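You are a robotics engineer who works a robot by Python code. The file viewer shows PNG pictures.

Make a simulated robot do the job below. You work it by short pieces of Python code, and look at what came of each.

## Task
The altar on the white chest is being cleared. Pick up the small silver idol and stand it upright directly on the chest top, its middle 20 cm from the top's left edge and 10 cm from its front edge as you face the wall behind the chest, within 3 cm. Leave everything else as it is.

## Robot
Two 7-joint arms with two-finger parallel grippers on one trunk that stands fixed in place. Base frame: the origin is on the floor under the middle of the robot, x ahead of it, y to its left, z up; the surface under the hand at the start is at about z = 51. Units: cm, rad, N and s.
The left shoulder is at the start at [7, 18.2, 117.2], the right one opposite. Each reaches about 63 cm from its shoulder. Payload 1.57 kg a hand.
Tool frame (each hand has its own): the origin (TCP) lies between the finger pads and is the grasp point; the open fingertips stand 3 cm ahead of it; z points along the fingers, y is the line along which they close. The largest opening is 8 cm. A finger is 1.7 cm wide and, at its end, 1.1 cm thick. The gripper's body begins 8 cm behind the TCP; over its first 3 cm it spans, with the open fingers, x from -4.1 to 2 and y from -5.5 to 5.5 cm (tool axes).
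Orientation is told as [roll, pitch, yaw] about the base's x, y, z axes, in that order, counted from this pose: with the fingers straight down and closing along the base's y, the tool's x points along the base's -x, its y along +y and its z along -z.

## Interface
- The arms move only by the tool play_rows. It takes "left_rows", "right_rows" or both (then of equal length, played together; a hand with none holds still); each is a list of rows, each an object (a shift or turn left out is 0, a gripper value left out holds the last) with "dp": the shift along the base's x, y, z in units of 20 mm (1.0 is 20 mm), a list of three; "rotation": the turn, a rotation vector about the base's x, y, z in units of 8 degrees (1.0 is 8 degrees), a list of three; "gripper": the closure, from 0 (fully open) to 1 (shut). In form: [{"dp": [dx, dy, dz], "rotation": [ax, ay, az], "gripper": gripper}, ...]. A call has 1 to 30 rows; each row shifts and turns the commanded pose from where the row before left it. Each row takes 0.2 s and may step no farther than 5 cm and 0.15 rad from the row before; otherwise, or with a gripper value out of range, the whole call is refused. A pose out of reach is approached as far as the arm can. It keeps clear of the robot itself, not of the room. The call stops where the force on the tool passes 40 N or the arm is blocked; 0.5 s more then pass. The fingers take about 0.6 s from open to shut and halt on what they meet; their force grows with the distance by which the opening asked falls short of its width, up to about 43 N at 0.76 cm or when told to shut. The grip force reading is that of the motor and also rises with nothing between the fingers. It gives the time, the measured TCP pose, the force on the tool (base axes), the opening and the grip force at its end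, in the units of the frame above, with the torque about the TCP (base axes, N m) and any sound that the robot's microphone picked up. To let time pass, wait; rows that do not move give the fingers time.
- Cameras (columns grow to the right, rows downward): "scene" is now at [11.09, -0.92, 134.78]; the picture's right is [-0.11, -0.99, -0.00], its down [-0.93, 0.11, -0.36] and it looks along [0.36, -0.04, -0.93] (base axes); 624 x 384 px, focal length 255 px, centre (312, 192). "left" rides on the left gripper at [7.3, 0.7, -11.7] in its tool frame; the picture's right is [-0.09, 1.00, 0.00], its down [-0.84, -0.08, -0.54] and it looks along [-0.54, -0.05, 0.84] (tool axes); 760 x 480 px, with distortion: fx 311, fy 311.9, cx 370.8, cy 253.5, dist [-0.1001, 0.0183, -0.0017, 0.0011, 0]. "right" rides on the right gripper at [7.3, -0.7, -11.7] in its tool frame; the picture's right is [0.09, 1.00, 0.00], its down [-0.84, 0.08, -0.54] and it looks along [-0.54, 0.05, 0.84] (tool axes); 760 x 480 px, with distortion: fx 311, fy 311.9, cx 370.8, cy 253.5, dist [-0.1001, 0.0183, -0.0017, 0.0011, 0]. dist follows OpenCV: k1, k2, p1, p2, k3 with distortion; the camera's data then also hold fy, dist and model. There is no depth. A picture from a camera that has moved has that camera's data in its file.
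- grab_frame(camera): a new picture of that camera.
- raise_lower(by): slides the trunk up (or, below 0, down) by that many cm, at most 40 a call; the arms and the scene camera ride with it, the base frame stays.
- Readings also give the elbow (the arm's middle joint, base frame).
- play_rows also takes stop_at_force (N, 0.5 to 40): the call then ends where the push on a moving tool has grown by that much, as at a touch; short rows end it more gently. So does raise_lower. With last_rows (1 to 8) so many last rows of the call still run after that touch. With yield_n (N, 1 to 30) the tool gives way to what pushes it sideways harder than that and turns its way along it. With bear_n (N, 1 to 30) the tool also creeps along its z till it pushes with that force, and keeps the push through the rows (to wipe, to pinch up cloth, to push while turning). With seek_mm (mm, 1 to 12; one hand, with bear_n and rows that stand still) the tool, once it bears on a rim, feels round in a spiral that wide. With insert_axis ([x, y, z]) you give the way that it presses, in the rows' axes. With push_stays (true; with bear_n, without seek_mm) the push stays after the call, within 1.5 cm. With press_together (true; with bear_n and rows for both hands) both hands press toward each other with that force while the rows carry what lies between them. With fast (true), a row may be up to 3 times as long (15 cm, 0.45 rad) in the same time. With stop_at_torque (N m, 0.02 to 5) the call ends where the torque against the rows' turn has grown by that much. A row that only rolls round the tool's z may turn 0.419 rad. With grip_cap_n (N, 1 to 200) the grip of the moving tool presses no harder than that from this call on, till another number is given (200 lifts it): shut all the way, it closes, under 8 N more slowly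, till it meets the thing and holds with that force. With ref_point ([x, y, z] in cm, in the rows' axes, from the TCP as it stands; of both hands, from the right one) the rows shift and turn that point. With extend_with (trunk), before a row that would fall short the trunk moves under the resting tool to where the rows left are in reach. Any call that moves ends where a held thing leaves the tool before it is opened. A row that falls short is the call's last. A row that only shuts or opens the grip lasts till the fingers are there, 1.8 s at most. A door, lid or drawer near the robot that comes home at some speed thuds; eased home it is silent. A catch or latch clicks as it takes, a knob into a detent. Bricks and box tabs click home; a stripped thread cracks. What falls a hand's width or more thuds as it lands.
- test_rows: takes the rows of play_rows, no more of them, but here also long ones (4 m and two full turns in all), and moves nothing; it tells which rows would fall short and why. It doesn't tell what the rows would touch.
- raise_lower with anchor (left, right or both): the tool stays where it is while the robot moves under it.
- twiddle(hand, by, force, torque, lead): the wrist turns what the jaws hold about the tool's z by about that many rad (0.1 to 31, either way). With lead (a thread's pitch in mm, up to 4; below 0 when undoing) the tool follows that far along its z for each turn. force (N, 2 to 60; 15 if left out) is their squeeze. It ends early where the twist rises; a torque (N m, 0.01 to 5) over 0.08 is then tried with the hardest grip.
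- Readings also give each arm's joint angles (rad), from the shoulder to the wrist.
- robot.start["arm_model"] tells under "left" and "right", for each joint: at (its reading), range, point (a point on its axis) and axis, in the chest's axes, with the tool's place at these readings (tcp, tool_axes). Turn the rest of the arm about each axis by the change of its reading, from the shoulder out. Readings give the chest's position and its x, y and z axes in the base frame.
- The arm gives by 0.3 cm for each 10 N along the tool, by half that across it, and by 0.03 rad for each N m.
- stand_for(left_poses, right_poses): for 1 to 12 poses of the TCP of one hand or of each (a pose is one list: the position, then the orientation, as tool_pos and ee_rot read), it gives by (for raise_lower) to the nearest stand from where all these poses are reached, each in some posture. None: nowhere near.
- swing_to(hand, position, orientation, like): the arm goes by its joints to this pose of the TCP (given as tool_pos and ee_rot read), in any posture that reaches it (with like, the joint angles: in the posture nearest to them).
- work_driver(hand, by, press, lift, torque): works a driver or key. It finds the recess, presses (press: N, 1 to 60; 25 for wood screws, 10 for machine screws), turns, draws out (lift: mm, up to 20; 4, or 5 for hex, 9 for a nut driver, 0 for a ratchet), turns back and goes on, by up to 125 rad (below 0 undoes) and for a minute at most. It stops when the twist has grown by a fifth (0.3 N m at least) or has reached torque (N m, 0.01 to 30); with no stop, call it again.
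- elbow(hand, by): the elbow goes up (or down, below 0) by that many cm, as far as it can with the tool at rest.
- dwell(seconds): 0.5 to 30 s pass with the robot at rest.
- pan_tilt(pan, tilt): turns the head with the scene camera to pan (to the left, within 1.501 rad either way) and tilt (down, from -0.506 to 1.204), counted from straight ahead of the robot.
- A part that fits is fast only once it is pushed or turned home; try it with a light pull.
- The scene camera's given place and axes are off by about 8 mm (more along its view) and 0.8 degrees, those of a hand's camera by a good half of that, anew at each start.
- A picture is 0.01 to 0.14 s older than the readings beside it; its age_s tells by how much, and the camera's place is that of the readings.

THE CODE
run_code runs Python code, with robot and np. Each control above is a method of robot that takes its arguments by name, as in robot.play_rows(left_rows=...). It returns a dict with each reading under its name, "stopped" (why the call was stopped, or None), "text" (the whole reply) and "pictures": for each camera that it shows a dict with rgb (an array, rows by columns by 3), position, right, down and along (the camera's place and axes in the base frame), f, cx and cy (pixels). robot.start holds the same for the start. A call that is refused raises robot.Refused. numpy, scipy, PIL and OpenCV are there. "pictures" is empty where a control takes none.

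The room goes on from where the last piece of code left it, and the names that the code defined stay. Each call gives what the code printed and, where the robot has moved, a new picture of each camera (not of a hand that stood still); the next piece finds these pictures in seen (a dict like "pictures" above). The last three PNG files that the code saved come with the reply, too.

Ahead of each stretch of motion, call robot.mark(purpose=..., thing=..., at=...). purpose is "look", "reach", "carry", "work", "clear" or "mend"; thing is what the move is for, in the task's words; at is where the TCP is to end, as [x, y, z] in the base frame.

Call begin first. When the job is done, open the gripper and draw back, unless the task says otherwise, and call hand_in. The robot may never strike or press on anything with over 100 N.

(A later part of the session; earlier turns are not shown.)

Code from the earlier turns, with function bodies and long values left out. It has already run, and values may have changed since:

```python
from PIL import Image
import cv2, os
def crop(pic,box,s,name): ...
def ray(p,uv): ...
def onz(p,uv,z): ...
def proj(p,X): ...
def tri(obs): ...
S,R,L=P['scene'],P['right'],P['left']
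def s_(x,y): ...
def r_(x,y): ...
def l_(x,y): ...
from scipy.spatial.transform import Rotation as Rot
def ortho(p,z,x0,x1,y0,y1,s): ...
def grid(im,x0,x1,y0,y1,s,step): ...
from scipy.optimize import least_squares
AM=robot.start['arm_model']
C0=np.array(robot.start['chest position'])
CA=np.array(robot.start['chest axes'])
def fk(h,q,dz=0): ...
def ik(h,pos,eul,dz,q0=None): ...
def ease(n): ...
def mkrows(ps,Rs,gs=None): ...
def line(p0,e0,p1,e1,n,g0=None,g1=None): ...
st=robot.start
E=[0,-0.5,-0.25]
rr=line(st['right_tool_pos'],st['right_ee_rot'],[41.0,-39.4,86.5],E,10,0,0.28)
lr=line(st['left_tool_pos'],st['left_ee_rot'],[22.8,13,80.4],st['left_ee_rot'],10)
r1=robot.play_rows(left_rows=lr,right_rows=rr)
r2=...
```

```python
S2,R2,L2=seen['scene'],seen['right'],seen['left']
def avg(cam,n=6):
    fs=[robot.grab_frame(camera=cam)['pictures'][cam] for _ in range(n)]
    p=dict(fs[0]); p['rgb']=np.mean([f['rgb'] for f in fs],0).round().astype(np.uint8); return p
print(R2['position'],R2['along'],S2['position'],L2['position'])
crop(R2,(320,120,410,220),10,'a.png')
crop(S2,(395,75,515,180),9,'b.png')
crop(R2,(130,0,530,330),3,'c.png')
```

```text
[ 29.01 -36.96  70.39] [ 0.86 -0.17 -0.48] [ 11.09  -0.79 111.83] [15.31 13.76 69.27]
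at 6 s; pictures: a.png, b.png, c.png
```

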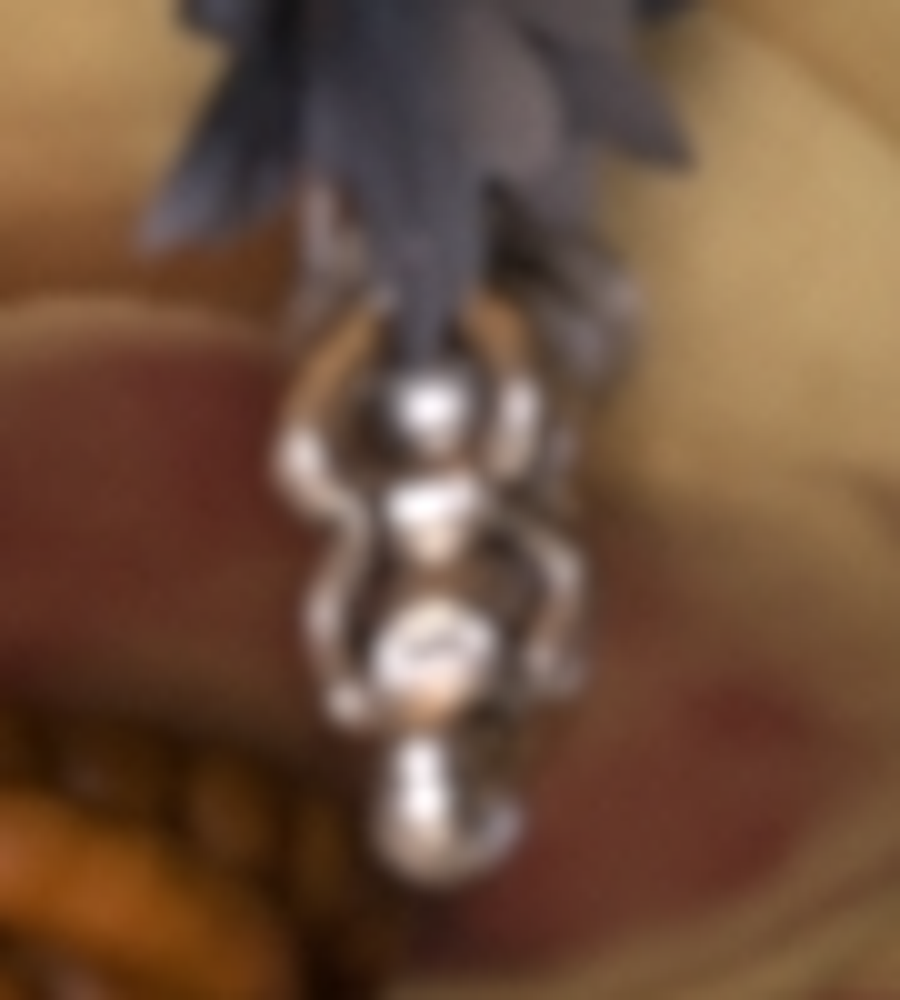

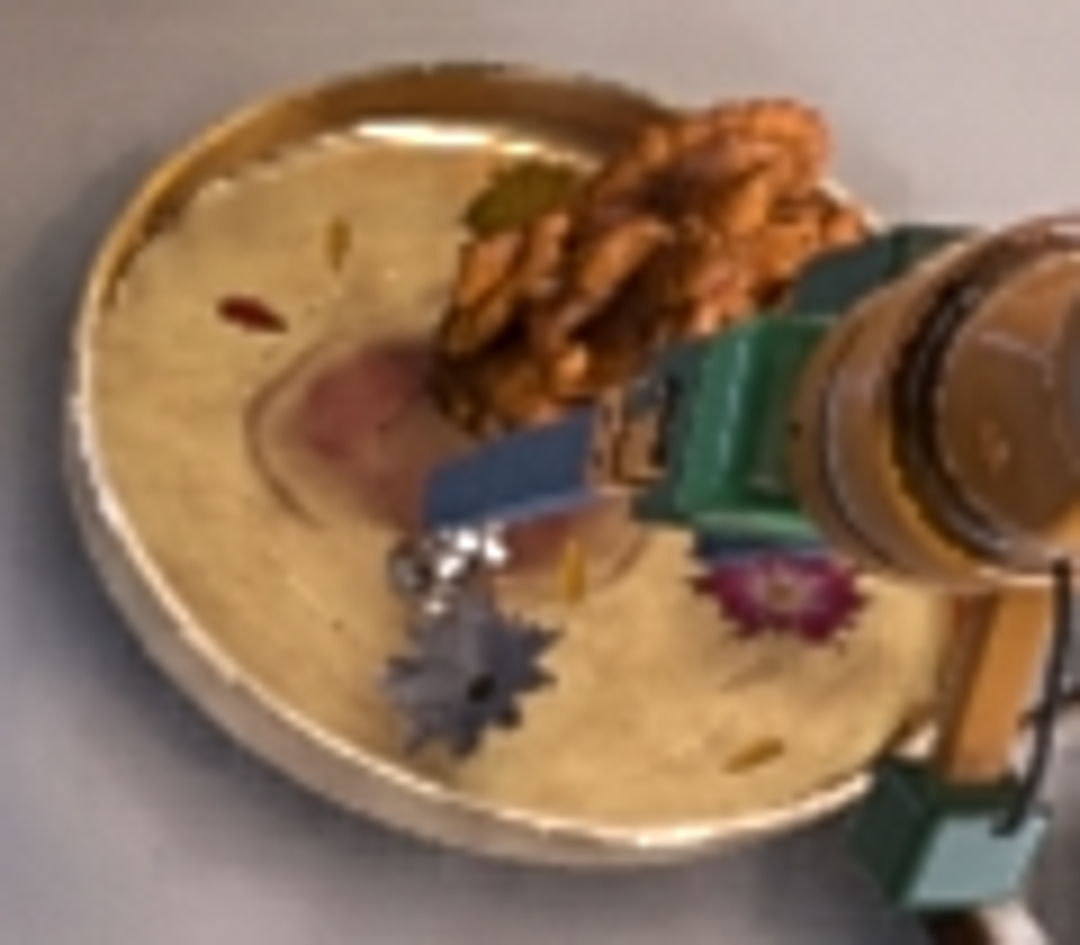

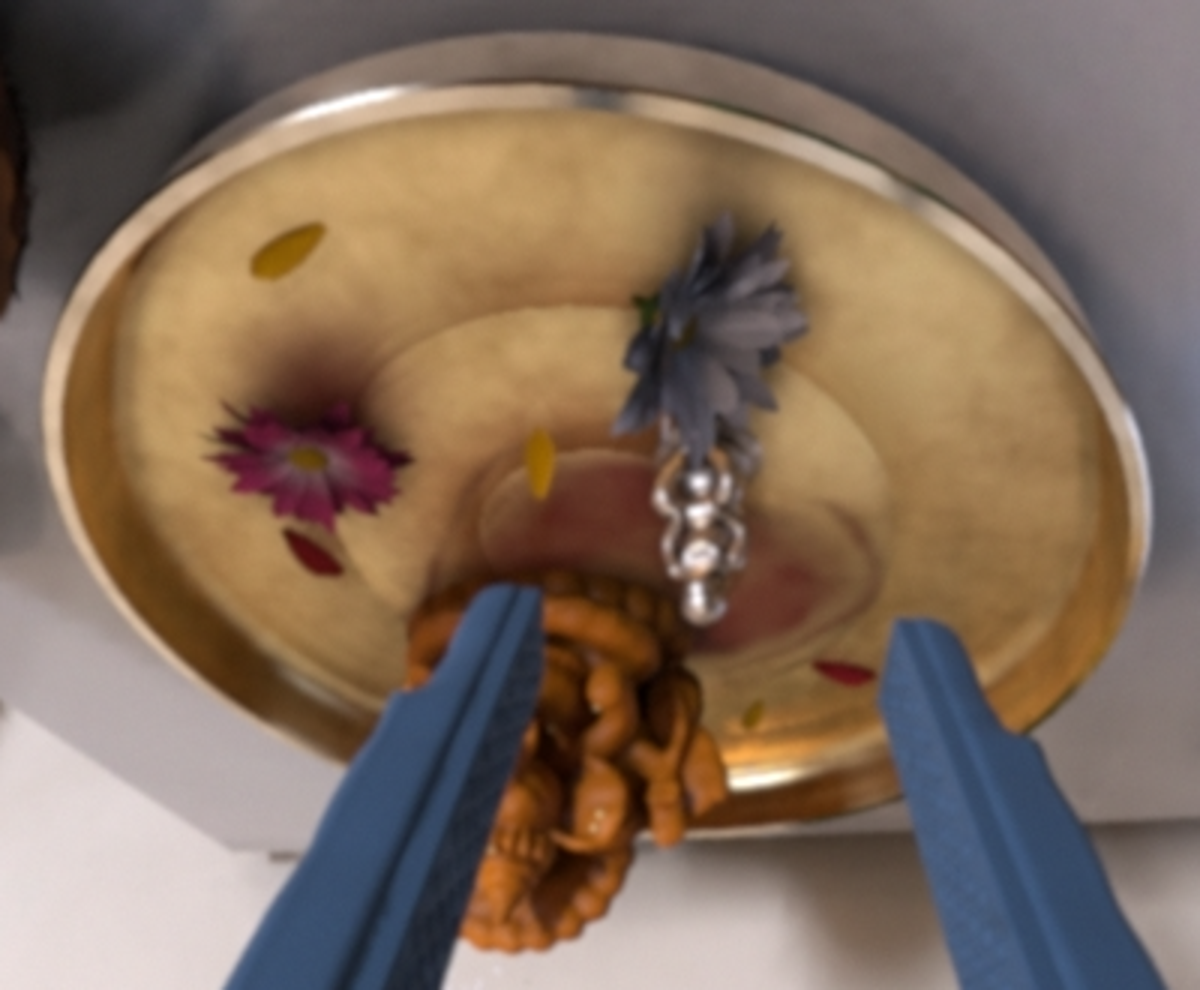

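```python
def s2(x,y): return (395+x/9-.5,75+y/9-.5)
def r2c(x,y): return (130+x/3-.5,y/3-.5)
def r2a(x,y): return (320+x/10-.5,120+y/10-.5)
def tiles(items,name,w=20,s=10):
    ims=[]
    for p,(u,v) in items:
        im=Image.fromarray(p['rgb']).crop((u-w,v-w,u+w,v+w)).resize((2*w*s,2*w*s),Image.BICUBIC)
        a=np.array(im); cv2.drawMarker(a,(w*s+s//2,w*s+s//2),(255,0,0),0,12,1); cv2.putText(a,f'{u},{v}',(3,15),0,.5,(0,255,0),1); ims.append(a)
    while len(ims)%3: ims.append(ims[0]*0)
    Image.fromarray(np.vstack([np.hstack(ims[i:i+3]) for i in range(0,len(ims),3)])).save(name)
tiles([(R,(616,148)),(L,(416,132)),(L2,(238,228)),(S2,(285,236)),(S,(292,251)),(R,(56,102))],'a.png')
tiles([(S,(475,109)),(S2,(517,62)),(L,(93,383)),(R2,(206,283)),(S,(523,224)),(S2,(589,202))],'b.png')
tiles([(S,(351,143)),(S2,(362,102)),(L,(289,349)),(R,(404,331)),(R2,(557,234)),(L,(441,324))],'c.png')
```

```text
at 6 s; pictures: a.png, b.png, c.png
```

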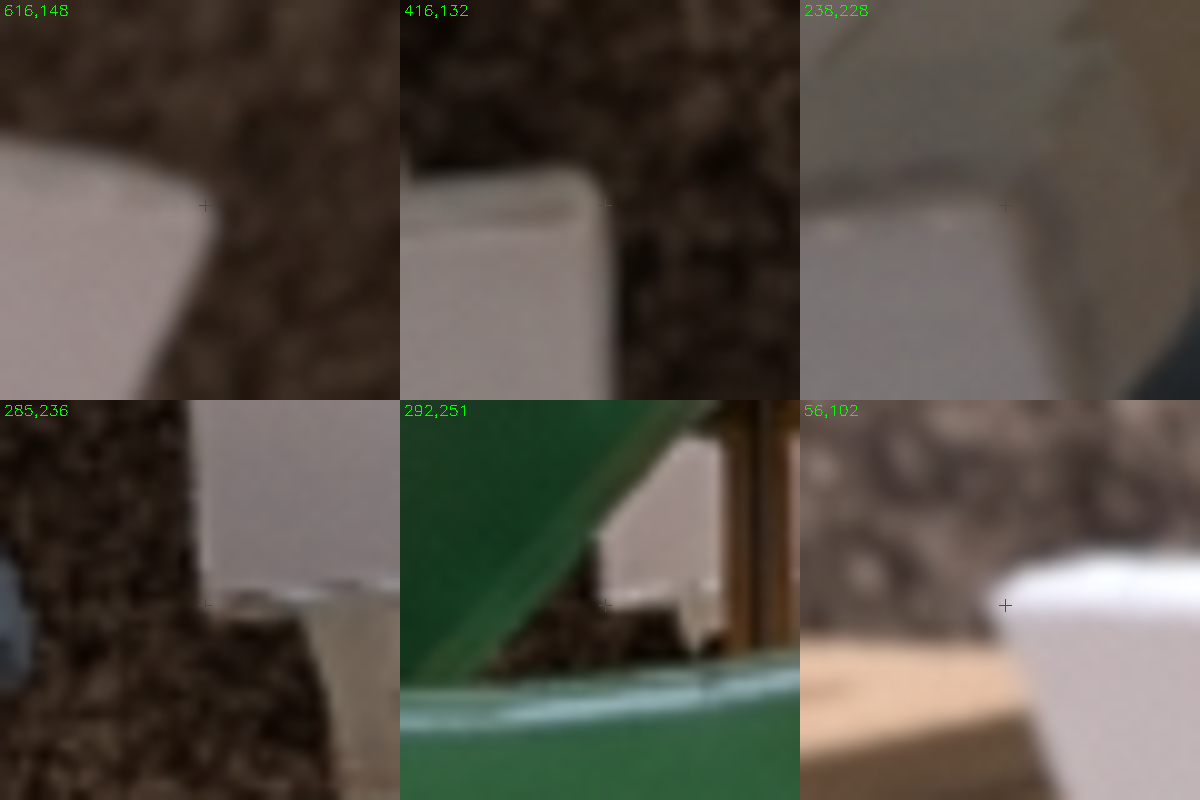

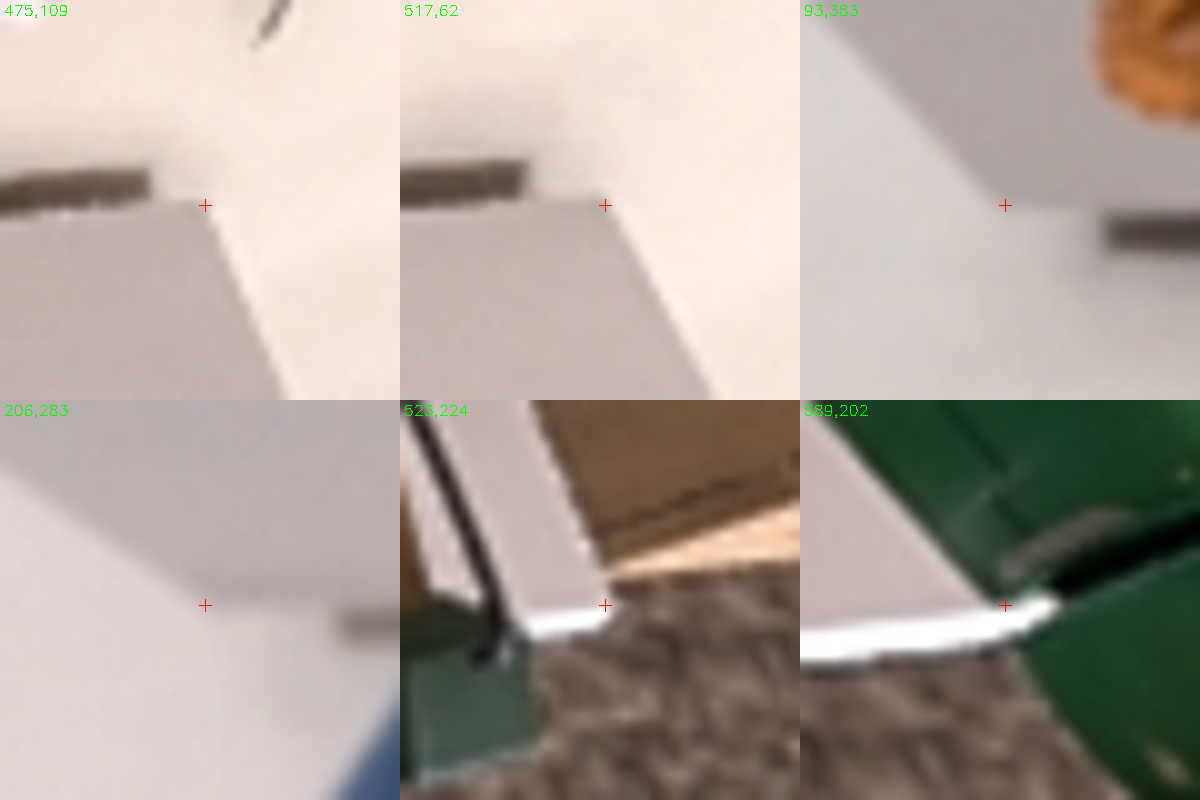

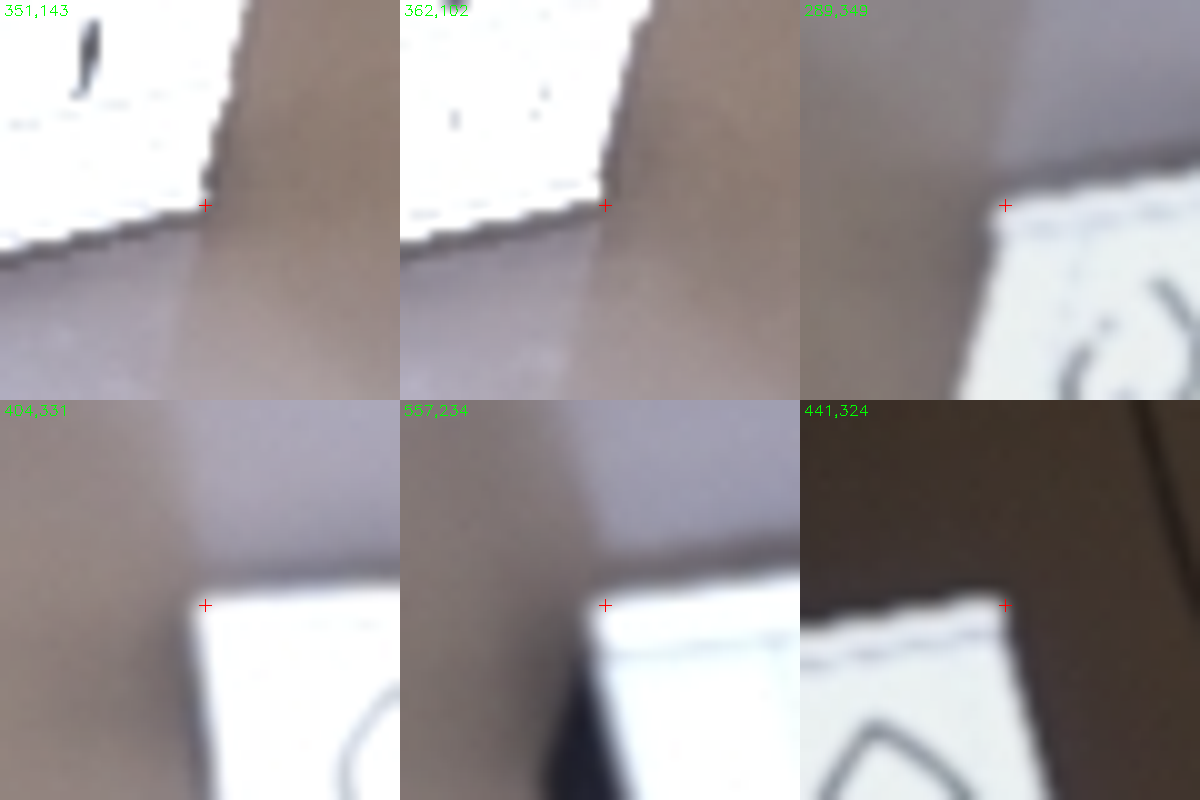

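```python
V={'S':S,'S2':S2,'R':R,'R2':R2,'L':L,'L2':L2}
OB={
'redA':{'S':s_(225,288),'R':r_(691,640),'S2':s2(252,315),'R2':r2c(845,673)},
'redB':{'S':s_(595,412),'L':l_(331,467),'R2':r2c(313,552)},
'yF':{'S':s_(553,607),'R':r_(335,184),'L':l_(300,215),'S2':s2(755,755),'R2':r2c(288,251)},
'yM':{'S':s_(437,478),'L':l_(515,393),'S2':s2(572,572),'R2':r2c(541,463)},
'yB':{'S':s_(288,235),'R':r_(597,680),'S2':s2(337,243),'R2':r2c(753,715)},
'pink':{'S':s_(573,490),'L':l_(312,372),'S2':s2(782,594),'R2':r2c(309,459)},
'grey':{'R':r_(603,297),'L':l_(567,293),'S2':s2(481,688),'R2':r2c(686,333)},
'top':{'S':s_(374,424),'R':r_(574,497),'L':l_(567,520),'R2':r2a(445,845)},
'FL':{'R':(617.5,149.5),'L':(416,134),'L2':(238.3,228.3),'S2':(285,236),'S':(291.6,250.5)},
'FR':{'R':(55,102.5),'S':(523.6,224),'S2':(588,202.5)},
'BR':{'S':(475,108.5),'S2':(517,61.4),'L':(92.3,383.5),'R2':(206.5,283.3)},
'sign':{'S':(351,143.2),'S2':(361.5,101.6),'L':(288,348.3),'R':(402.8,330),'R2':(555.3,233.2)},
'otop':{'S':s_(572,195),'R':r_(335,792),'L':l_(355,862),'R2':r2c(505,948),'S2':s2(805,110)},
}
def corr(p,x):
    q=dict(p); A=np.array([p['right'],p['down'],p['along']]).T
    q['position']=np.array(p['position'])+A@x[:3]
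    B=A@Rot.from_rotvec(x[3:6]).as_matrix()
    q['right'],q['down'],q['along']=B.T
    return q
def ba():
    names=list(OB); X0=np.array([tri([(V[k],uv) for k,uv in OB[n].items()])[0] for n in names])
    def f(x):
        c={'S':x[:6],'R':x[6:12],'L':x[12:18]}; W={k:corr(V[k],c[k[0]]) for k in V}
        X=x[18:].reshape(-1,3); res=[]
        for n,Xi in zip(names,X):
            for k,uv in OB[n].items(): res+=list((proj(W[k],Xi)[0]-uv)/(2 if n in('otop',) else 0.7))
        res+=list(x[:6]/[.5,.5,.8,.01,.01,.01])+list(x[6:12]/[.3,.3,.4,.006,.006,.006])+list(x[12:18]/[.3,.3,.4,.006,.006,.006])
        return np.array(res)
    r=least_squares(f,np.r_[np.zeros(18),X0.ravel()])
    x=r.x; print('rms',np.sqrt(np.mean(r.fun**2)))
    c={'S':x[:6],'R':x[6:12],'L':x[12:18]}
    for k in c: print(k,c[k][:3],np.degrees(c[k][3:]))
    PT=dict(zip(names,x[18:].reshape(-1,3)))
    for n in names: print(n,PT[n])
    return c,{k:corr(V[k],c[k[0]]) for k in V},PT
CC,W,PT=ba()
# idol features on the vertical plane through its axis
n=np.array([np.cos(-.254),np.sin(-.254),0]); lat=np.array([-n[1],n[0],0])
def onpl(p,uv,P0,n):
    o,d=ray(p,uv); return o+d*((P0-o)@n)/(d@n)
for nm,uv in dict(top=(445,880),head=(440,660),handR=(325,700),handL=(585,680),upelbR=(303,610),upelbL=(588,580),elbR=(270,460),elbL=(585,450),belly=(430,410),baseR=(285,320),baseL=(642,310),baseF=(305,185)).items():
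    X=onpl(W['R2'],r2a(*uv),PT['top'],n); print(nm,X,round((X-PT['top'])@lat,2))
def toolM(e): return Rot.from_euler('xyz',e).as_matrix()@np.diag([-1,1,-1.])
T=toolM(r2['right_ee_rot']); tp=np.array(r2['right_tool_pos'])
for sy in (-1,1):
    for sx in (-.85,.85):
        X=tp+T@[sx,sy*2.895,3]; print(sy,sx,proj(R2,X),proj(W['R2'],X),proj(W['S2'],X))
```

```text
rms 0.43674111851439396
S [-0.05  0.03 -0.45] [ 0.1   0.12 -0.2 ]
R [0.03 0.04 0.17] [-0.39  0.16  0.34]
L [ 0.02 -0.13  0.25] [0.3  0.22 0.01]
redA [ 55.98 -37.97  52.42]
redB [ 47.89 -53.43  52.14]
yF [ 38.74 -48.59  52.31]
yM [ 45.42 -45.21  52.31]
yB [ 58.43 -41.5   52.36]
pink [ 43.78 -50.87  52.88]
grey [ 41.3  -40.42  53.49]
top [ 46.24 -40.82  57.01]
FL [24.03  4.24 50.85]
FR [ 25.17 -79.8   45.32]
BR [ 72.84 -74.68  50.69]
sign [ 61.94 -21.48  50.95]
otop [ 53.01 -47.53  62.94]
top [ 46.24 -40.81  57.32] 0.0
head [ 46.2  -40.93  55.35] -0.12
handR [ 46.   -41.72  55.81] -0.93
handL [ 46.47 -39.91  55.43] 0.94
upelbR [ 45.95 -41.92  54.99] -1.14
upelbL [ 46.47 -39.91  54.47] 0.94
elbR [ 45.86 -42.26  53.54] -1.49
elbL [ 46.46 -39.96  53.17] 0.89
belly [ 46.16 -41.12  52.89] -0.31
baseR [ 45.86 -42.26  52.05] -1.49
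baseL [ 46.56 -39.55  51.61] 1.31
baseF [ 45.87 -42.21  50.52] -1.44
-1 -0.85 [[317.05 230.52]] [[314.84 227.75]] [[472.06 129.09]]
-1 0.85 [[317.14 201.51]] [[314.67 198.35]] [[470.58 136.32]]
1 -0.85 [[422.34 239.04]] [[421.26 235.75]] [[447.35 126.12]]
1 0.85 [[428.19 211.  ]] [[427.02 207.33]] [[445.96 133.33]]
at 6 s; pictures: none, as the robot has not moved
```

```python
del OB['FR']
CC,W,PT=ba()
print('flower tip',tri([(W['R2'],r2a(425,365)),(W['S2'],s2(480,585)),(W['L'],l_(575,398))]))
print('flower tip2',tri([(W['R2'],r2a(140,245)),(W['S2'],s2(562,630)),(W['L'],l_(482,358))]))
for e in ([0,-.5,0],[0,-.5,-.08],[0,-.45,-.1],[0,-.55,-.05]):
    print(e,ik('right',np.array([45.3,-40.8,56.1]),e,-22.85,r2['right_joint angles']))
R2b=avg('right',8)
im=Image.fromarray(R2b['rgb']).crop((325,125,405,220)).rotate(180).resize((880,1045),Image.LANCZOS)
from PIL import ImageFilter
im.filter(ImageFilter.UnsharpMask(14,150,0)).save('a.png')
```

```text
rms 0.3955347639241644
S [ 0.17  0.06 -0.43] [ 0.12 -0.03 -0.16]
R [0.12 0.08 0.1 ] [-0.29  0.09  0.28]
L [-0.01 -0.15  0.21] [0.32 0.25 0.01]
redA [ 55.9  -37.92  52.45]
redB [ 47.82 -53.36  52.19]
yF [ 38.71 -48.57  52.28]
yM [ 45.35 -45.14  52.36]
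yB [ 58.36 -41.45  52.38]
pink [ 43.7  -50.79  52.94]
grey [ 41.22 -40.35  53.55]
top [ 46.16 -40.75  57.06]
FL [23.98  4.24 50.88]
BR [ 72.62 -74.47  50.77]
sign [ 61.85 -21.45  50.97]
otop [ 52.92 -47.45  62.99]
flower tip (array([ 43.8 , -40.53,  54.85]), [0.02, 0.12, 0.11])
flower tip2 (array([ 41.72, -41.85,  55.63]), [0.11, 0.06, 0.1])
[0, -0.5, 0] (array([ 0.6 ,  0.75, -0.42,  0.67,  1.13, -0.82, -0.49]), np.float64(0.0013216977343193082))
[0, -0.5, -0.08] (array([ 0.57,  0.76, -0.46,  0.75,  1.07, -0.8 , -0.3 ]), np.float64(0.0009958252101851255))
[0, -0.45, -0.1] (array([ 0.64,  0.74, -0.48,  0.68,  1.03, -0.85, -0.29]), np.float64(0.001167844832456213))
[0, -0.55, -0.05] (array([ 0.52,  0.78, -0.43,  0.79,  1.12, -0.74, -0.36]), np.float64(0.0009648889330297861))
at 6 s; pictures: a.png
```

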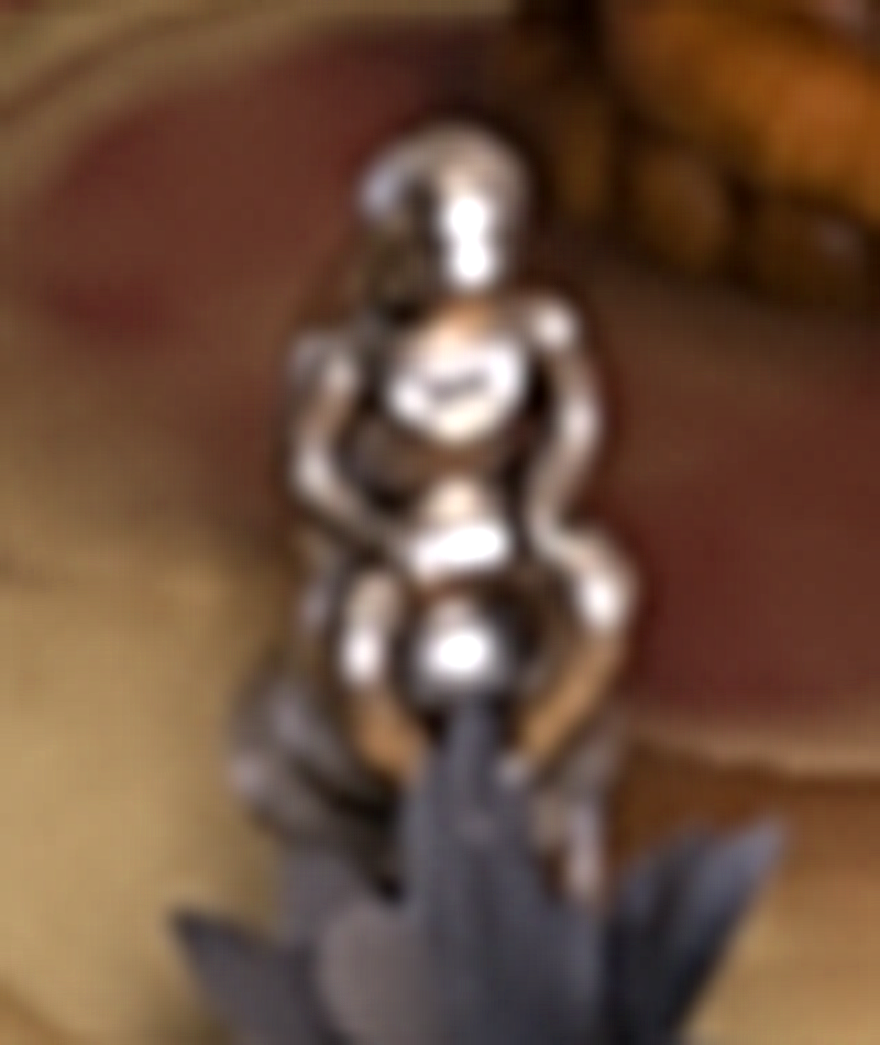

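```python
G=np.array([45.35,-40.75,56.1]); EG=[0,-0.5,-0.04]
rows=line(r2['right_tool_pos'],r2['right_ee_rot'],G,EG,10)
t=robot.test_rows(right_rows=rows)['text']; print(t)
if 'every row' in t:
    robot.mark(purpose='reach',thing='small silver idol',at=G.tolist())
    r3=robot.play_rows(right_rows=rows); print(r3['text'])
    R3=r3['pictures']['right']; S3=r3['pictures']['scene']
    crop(R3,(280,160,470,330),6,'a.png'); crop(S3,(395,85,515,190),9,'b.png')
```

```text
every row is in reach
t: 9.0
left_tool_pos: [22.66, 13.15, 57.49]
left_ee_rot: [0.003, 0.001, 0.0]
left_ft_force: [0.5, 0.7, -0.2]
left_moment: [0.01, -0.03, -0.01]
left_grip_width: 8.0
left_grip_force: 0.0
left_joint angles: [-0.099, 0.361, -0.522, 2.22, 0.276, -1.936, 0.675]
left_elbow: [6.81, 24.79, 73.55]
right_tool_pos: [45.11, -40.78, 56.07]
right_ee_rot: [-0.002, -0.502, -0.037]
right_ft_force: [-0.3, 0.5, 0.1]
right_moment: [-0.05, 0.01, 0.03]
right_grip_width: 5.79
right_grip_force: 0.1
right_joint angles: [0.59, 0.775, -0.492, 0.73, 1.138, -0.789, -0.38]
right_elbow: [17.41, -32.54, 81.99]
right joints allow a turn about the tool's z of: [4.189, -2.618]
trunk travel left (down, up): [-58.0, 36.0]
chest position: [0.2, -0.09, 94.33]
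chest axes: [[1.0, 0.0, -0.0017], [0.0, 1.0, 0.0012], [0.0017, -0.0012, 1.0]]
head pan, tilt: [-0.112, 1.201]
Traceback (most recent call last):
  File "code11", line 8, in <module>
    R3=r3['pictures']['right']; S3=r3['pictures']['scene']
       ~~~~~~~~~~~~~~^^^^^^^^^
KeyError: 'right'
at 9 s; pictures: scene, right
```

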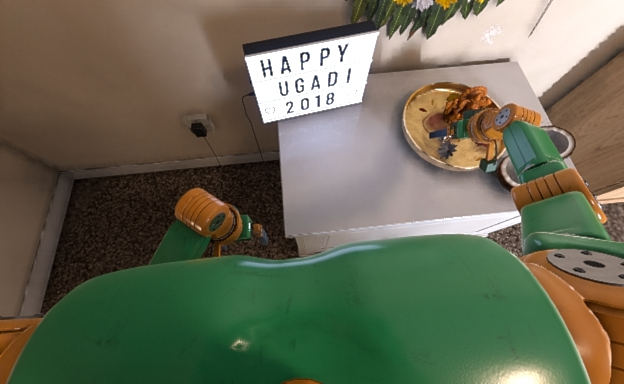

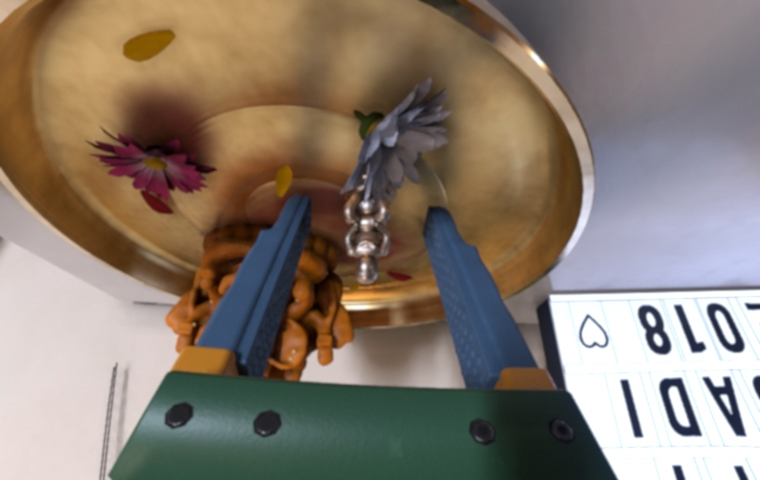

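```python
R3,S3=seen['right'],seen['scene']
W3=corr(R3,CC['R'])
crop(R3,(290,160,460,310),7,'a.png'); crop(S3,(395,85,515,190),9,'b.png')
print('pred top',proj(W3,PT['top']),[ (k,proj(W3,PT[k])) for k in ('yM','yF','redB','redA')])
print(tri([(W3,(367,277)),(W['R2'],r2a(445,845)),(W['L'],l_(567,520)),(W['S'],s_(374,424))]))
print(R3['position'])
```

```text
pred top [[367.65 278.21]] [('yM', array([[285.53, 180.85]])), ('yF', array([[151.85,  44.77]])), ('redB', array([[158.82, 201.15]])), ('redA', array([[401.13, 276.12]]))]
(array([ 46.19, -40.77,  57.01]), [0.02, 0.03, 0.01, 0.04])
[ 33.13 -41.09  62.71]
at 9 s; pictures: a.png, b.png
```

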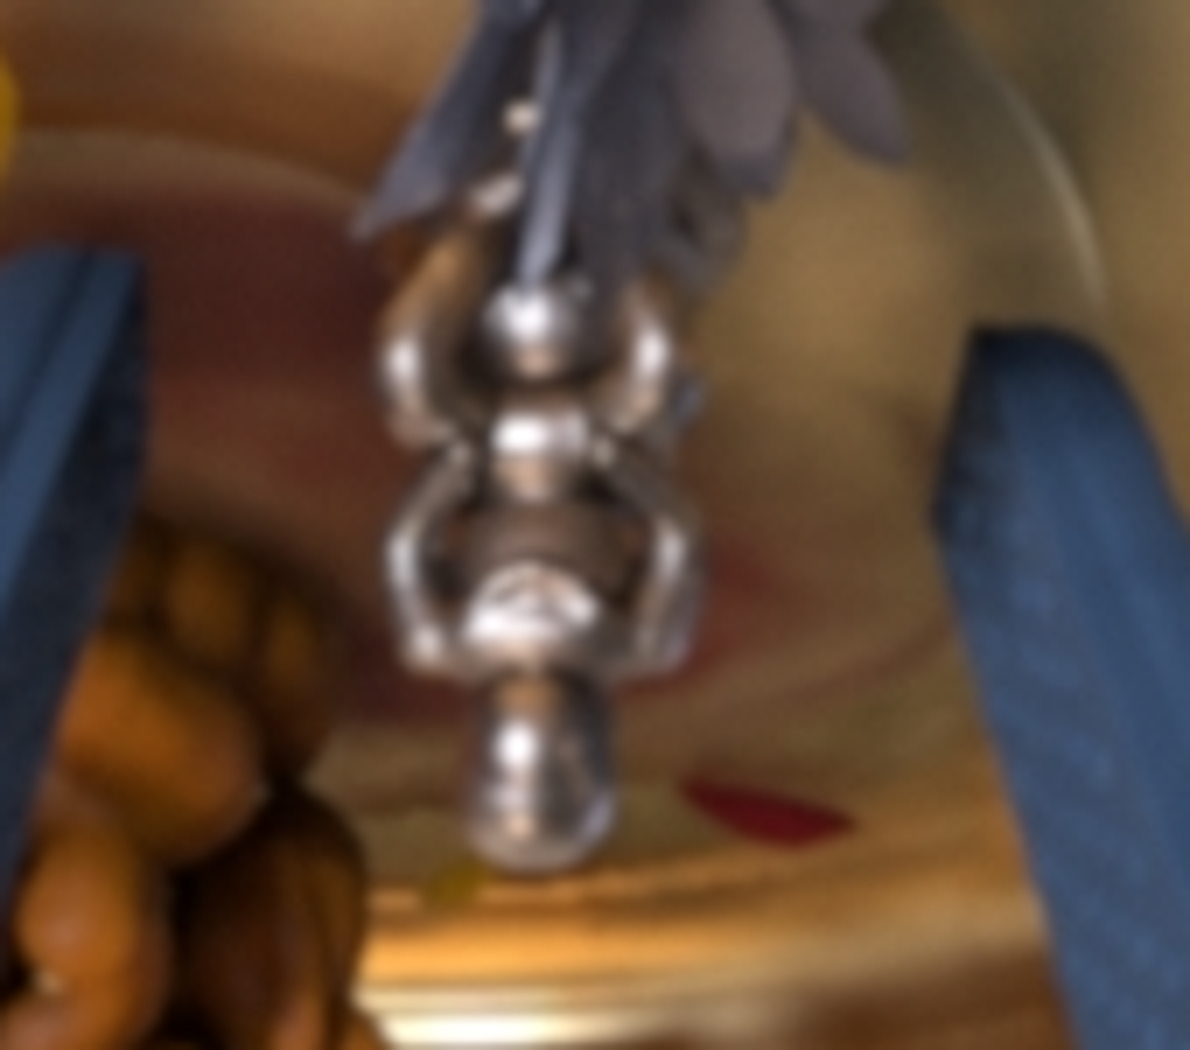

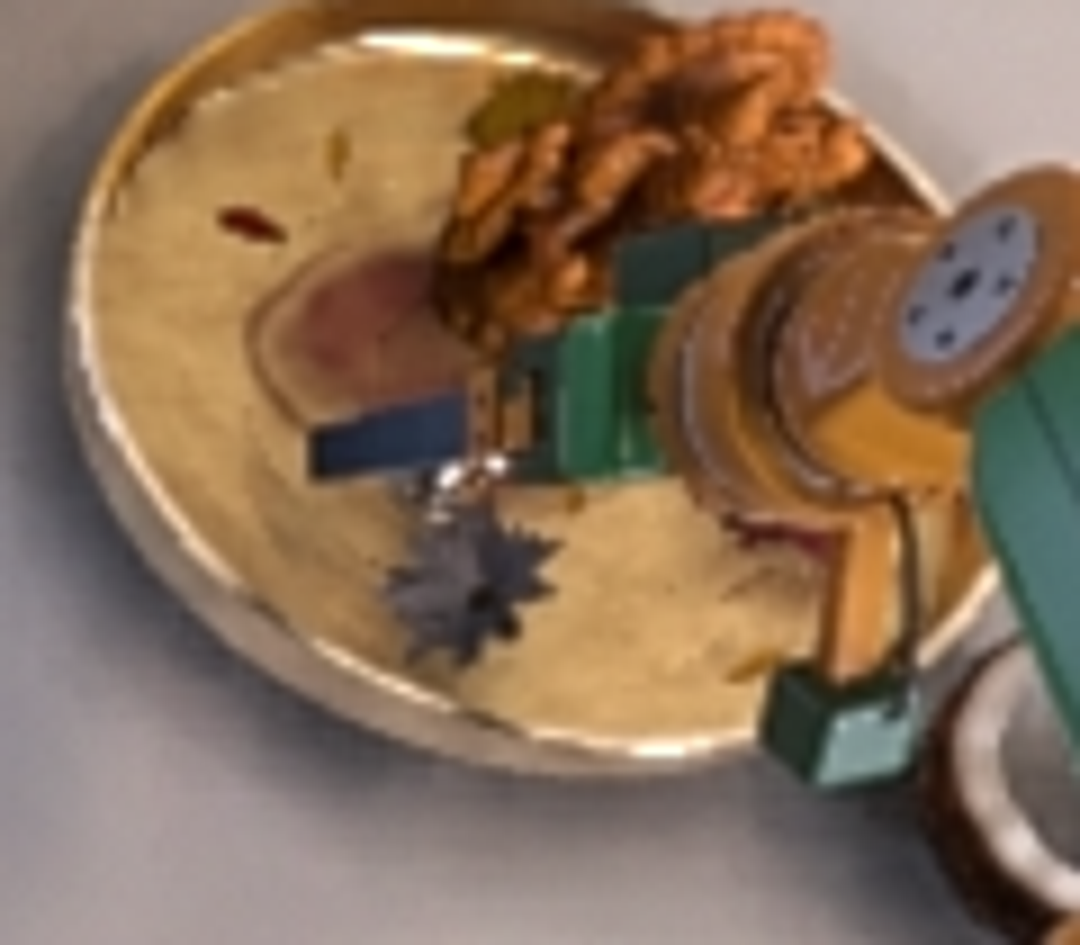

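```python
def r3a(x,y): return (290+x/7-.5,160+y/7-.5)
T=toolM(r3['right_ee_rot']); tp=np.array(r3['right_tool_pos'])
for nm,a,b in [('handR',(425,650),(348,700)),('handL',(655,650),(548,668)),('uelbR',(403,550),(322,612)),('uelbL',(668,548),(562,575)),('elbR',(402,360),(298,462)),('elbL',(652,350),(517,405)),('belly',(528,318),(430,410)),('head',(532,610),(435,655)),('chest',(535,435),(432,505))]:
    X,e=tri([(W3,r3a(*a)),(W['R2'],r2a(*b))]); print(nm,X,e,'tool',T.T@(X-tp))
```

```text
handR [ 46.13 -41.58  55.76] [0.07, 0.07] tool [-0.77 -0.76  0.78]
handL [ 45.95 -40.06  55.77] [0.05, 0.05] tool [-0.57  0.75  0.65]
uelbR [ 45.87 -41.76  55.14] [0.07, 0.07] tool [-0.25 -0.95  1.2 ]
uelbL [ 45.86 -39.98  55.01] [0.07, 0.07] tool [-0.12  0.83  1.27]
elbR [ 45.62 -41.92  53.81] [0.0, 0.0] tool [ 0.6  -1.12  2.25]
elbL [ 45.21 -40.2   53.89] [0.01, 0.01] tool [0.98 0.59 1.95]
belly [ 45.97 -41.05  53.09] [0.04, 0.04] tool [ 0.67 -0.23  3.03]
head [ 46.01 -40.9   55.49] [0.04, 0.04] tool [-0.51 -0.08  0.94]
chest [ 45.83 -40.95  54.2 ] [0.03, 0.03] tool [ 0.26 -0.14  1.99]
at 9 s; pictures: none, as the robot has not moved
```

```python
r4=robot.play_rows(right_rows=[{'gripper':1.0},{}],grip_cap_n=12); print(r4['text'])
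R4=robot.grab_frame(camera='right')['pictures']['right']
crop(R4,(290,160,460,310),7,'a.png')
```

```text
t: 12.0
left_tool_pos: [22.67, 13.15, 57.49]
left_ee_rot: [0.003, 0.001, 0.0]
left_ft_force: [0.1, 0.1, 0.3]
left_mean force: [0.15, 0.04, -0.01]
left_moment: [-0.01, 0.03, -0.02]
left_grip_width: 8.0
left_grip_force: 0.1
left_joint angles: [-0.099, 0.361, -0.52, 2.22, 0.276, -1.936, 0.675]
left_elbow: [6.81, 24.79, 73.55]
right_tool_pos: [45.1, -40.81, 56.07]
right_ee_rot: [-0.006, -0.5, -0.032]
right_ft_force: [0.1, 0.1, 0.1]
right_mean force: [0.06, -0.05, 0.04]
right_moment: [-0.01, 0.0, -0.01]
right_grip_width: 2.19
right_grip_force: 9.5
right_joint angles: [0.585, 0.778, -0.496, 0.742, 1.126, -0.787, -0.367]
right_elbow: [17.45, -32.83, 81.91]
right joints allow a turn about the tool's z of: [4.189, -2.618]
trunk travel left (down, up): [-58.0, 36.0]
chest position: [0.22, -0.1, 94.33]
chest axes: [[1.0, 0.0, -0.0019], [0.0, 1.0, 0.0012], [0.0019, -0.0012, 1.0]]
head pan, tilt: [-0.112, 1.201]
at 12 s; pictures: scene, right, a.png
```

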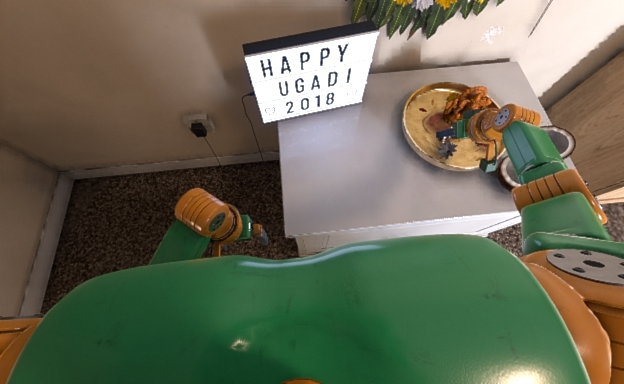

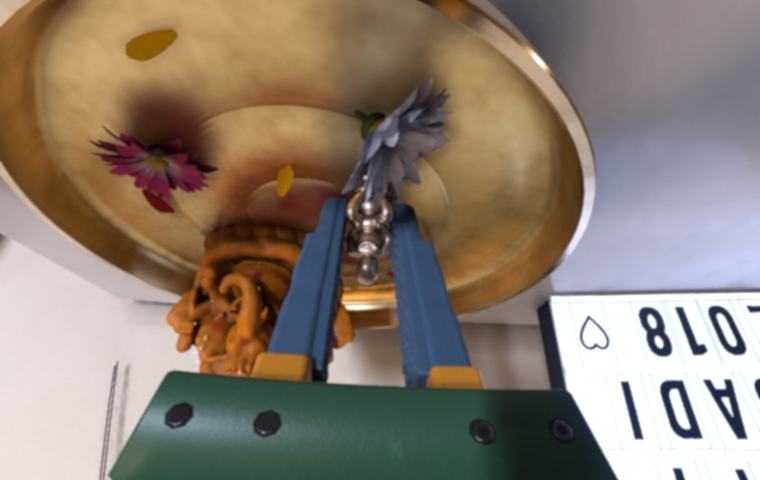

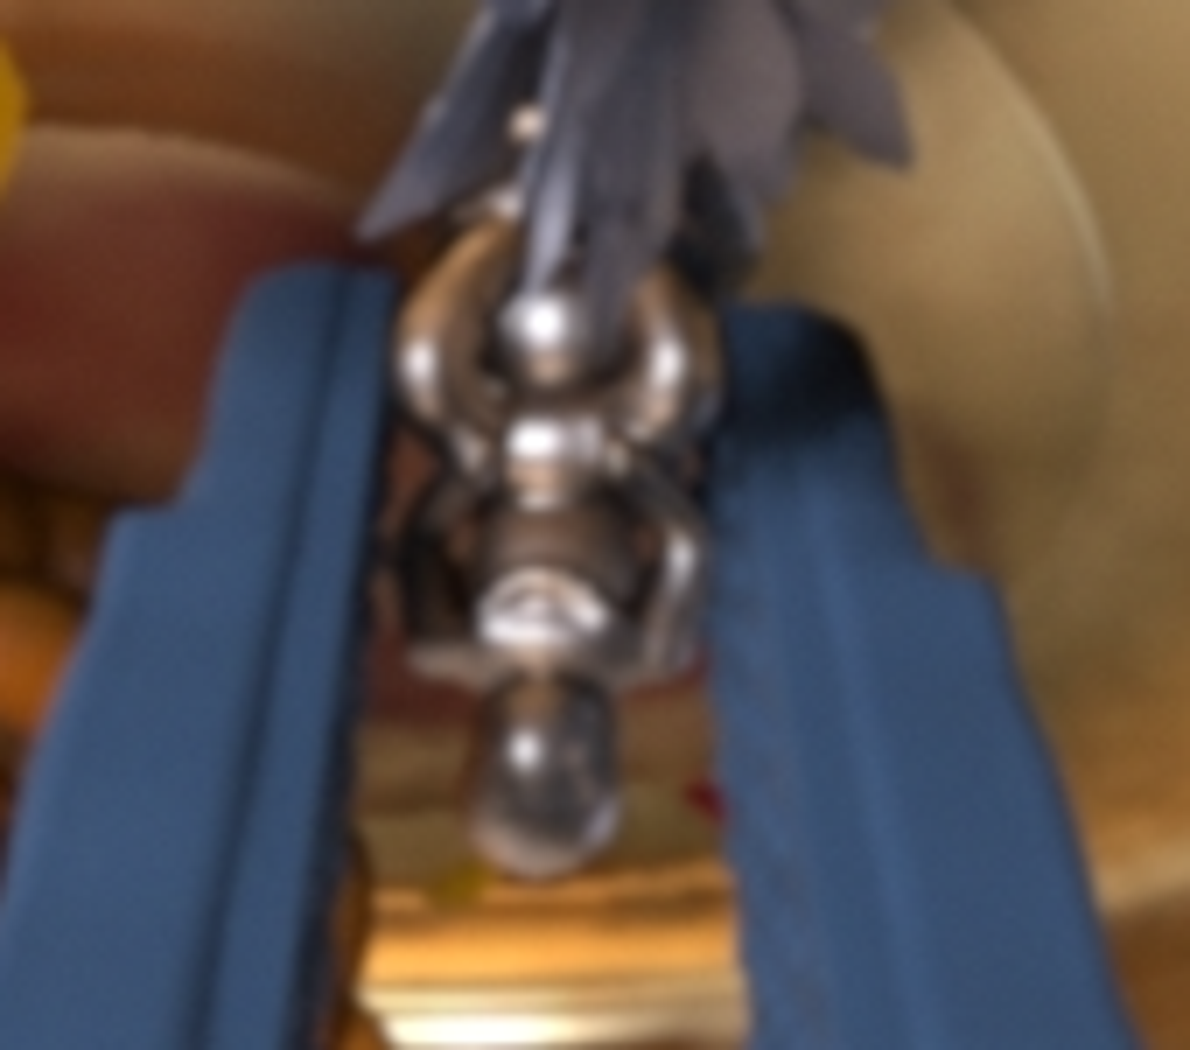

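```python
from scipy.interpolate import BSpline
def spline(ctrl,n):
    ctrl=np.array(ctrl,float);k=min(3,len(ctrl)-1)
    kn=np.r_[np.zeros(k),np.linspace(0,1,len(ctrl)-k+1),np.ones(k)]
    pts=BSpline(kn,ctrl,k)(np.linspace(0,1,500))
    s=np.r_[0,np.cumsum(np.linalg.norm(np.diff(pts,axis=0),axis=1))]; s/=s[-1]
    return np.stack([np.interp(ease(n),s,pts[:,i]) for i in range(3)],1)
p0=np.array(r4['right_tool_pos']); A=np.array([33.25,-15.8,57.4])
ps=spline([p0,p0+[.5,0,3],p0+[.5,0,7.5],[42,-34,64.5],[35,-19.5,63.5],A+[0,0,3.5],A],22)
print(ps)
rows=mkrows(ps,[Rot.identity()]*len(ps))
t=robot.test_rows(right_rows=rows+[{'dp':[0,0,-1.5]}])['text']; print(t)
if 'every row' in t:
    robot.mark(purpose='carry',thing='small silver idol',at=[33.25,-15.8,55.5])
    r5=robot.play_rows(right_rows=rows); print(r5['text'])
    R5=avg('right'); S5=avg('scene')
    crop(R5,(290,130,460,300),6,'a.png'); crop(S5,(270,140,420,250),7,'b.png'); crop(S5,(395,75,515,180),9,'c.png')
```

```text
[[ 45.1  -40.81  56.07]
 [ 45.13 -40.81  56.26]
 [ 45.22 -40.81  56.81]
 [ 45.33 -40.8   57.73]
 [ 45.44 -40.76  58.98]
 [ 45.44 -40.58  60.55]
 [ 45.14 -39.93  62.26]
 [ 44.34 -38.43  63.47]
 [ 43.31 -36.43  63.99]
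 [ 42.19 -34.23  64.16]
 [ 41.04 -31.92  64.17]
 [ 39.88 -29.56  64.09]
 [ 38.73 -27.2   63.94]
 [ 37.61 -24.89  63.7 ]
 [ 36.54 -22.68  63.37]
 [ 35.56 -20.63  62.93]
 [ 34.68 -18.81  62.3 ]
 [ 33.98 -17.34  61.4 ]
 [ 33.53 -16.4   60.22]
 [ 33.33 -15.97  59.06]
 [ 33.26 -15.83  58.15]
 [ 33.25 -15.8   57.59]
 [ 33.25 -15.8   57.4 ]]
every row is in reach
t: 16.3
left_tool_pos: [22.66, 13.19, 57.47]
left_ee_rot: [0.003, 0.001, 0.0]
left_ft_force: [0.3, 0.6, 0.1]
left_moment: [-0.02, 0.0, 0.02]
left_grip_width: 8.0
left_grip_force: 0.1
left_joint angles: [-0.096, 0.36, -0.52, 2.222, 0.278, -1.941, 0.675]
left_elbow: [7.05, 24.9, 73.21]
right_tool_pos: [34.03, -17.09, 61.12]
right_ee_rot: [-0.005, -0.506, -0.036]
right_ft_force: [0.1, -0.3, -0.8]
right_moment: [0.01, -0.02, 0.03]
right_grip_width: 0.0
right_grip_force: 16.7
right_joint angles: [0.152, 0.773, -0.74, 2.241, 0.241, -1.461, 0.993]
right_elbow: [11.22, -32.62, 78.12]
right joints allow a turn about the tool's z of: [2.793, -5.061]
trunk travel left (down, up): [-57.9, 36.1]
chest position: [0.17, 0.1, 94.18]
chest axes: [[1.0, 0.0, -0.0013], [0.0, 1.0, 0.0003], [0.0013, -0.0003, 1.0]]
head pan, tilt: [-0.112, 1.201]
stopped in row 18 (right hand): the held thing left the tool; the commanded pose is now the measured one
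at 16 s; pictures: scene, right, a.png, b.png, c.png
```

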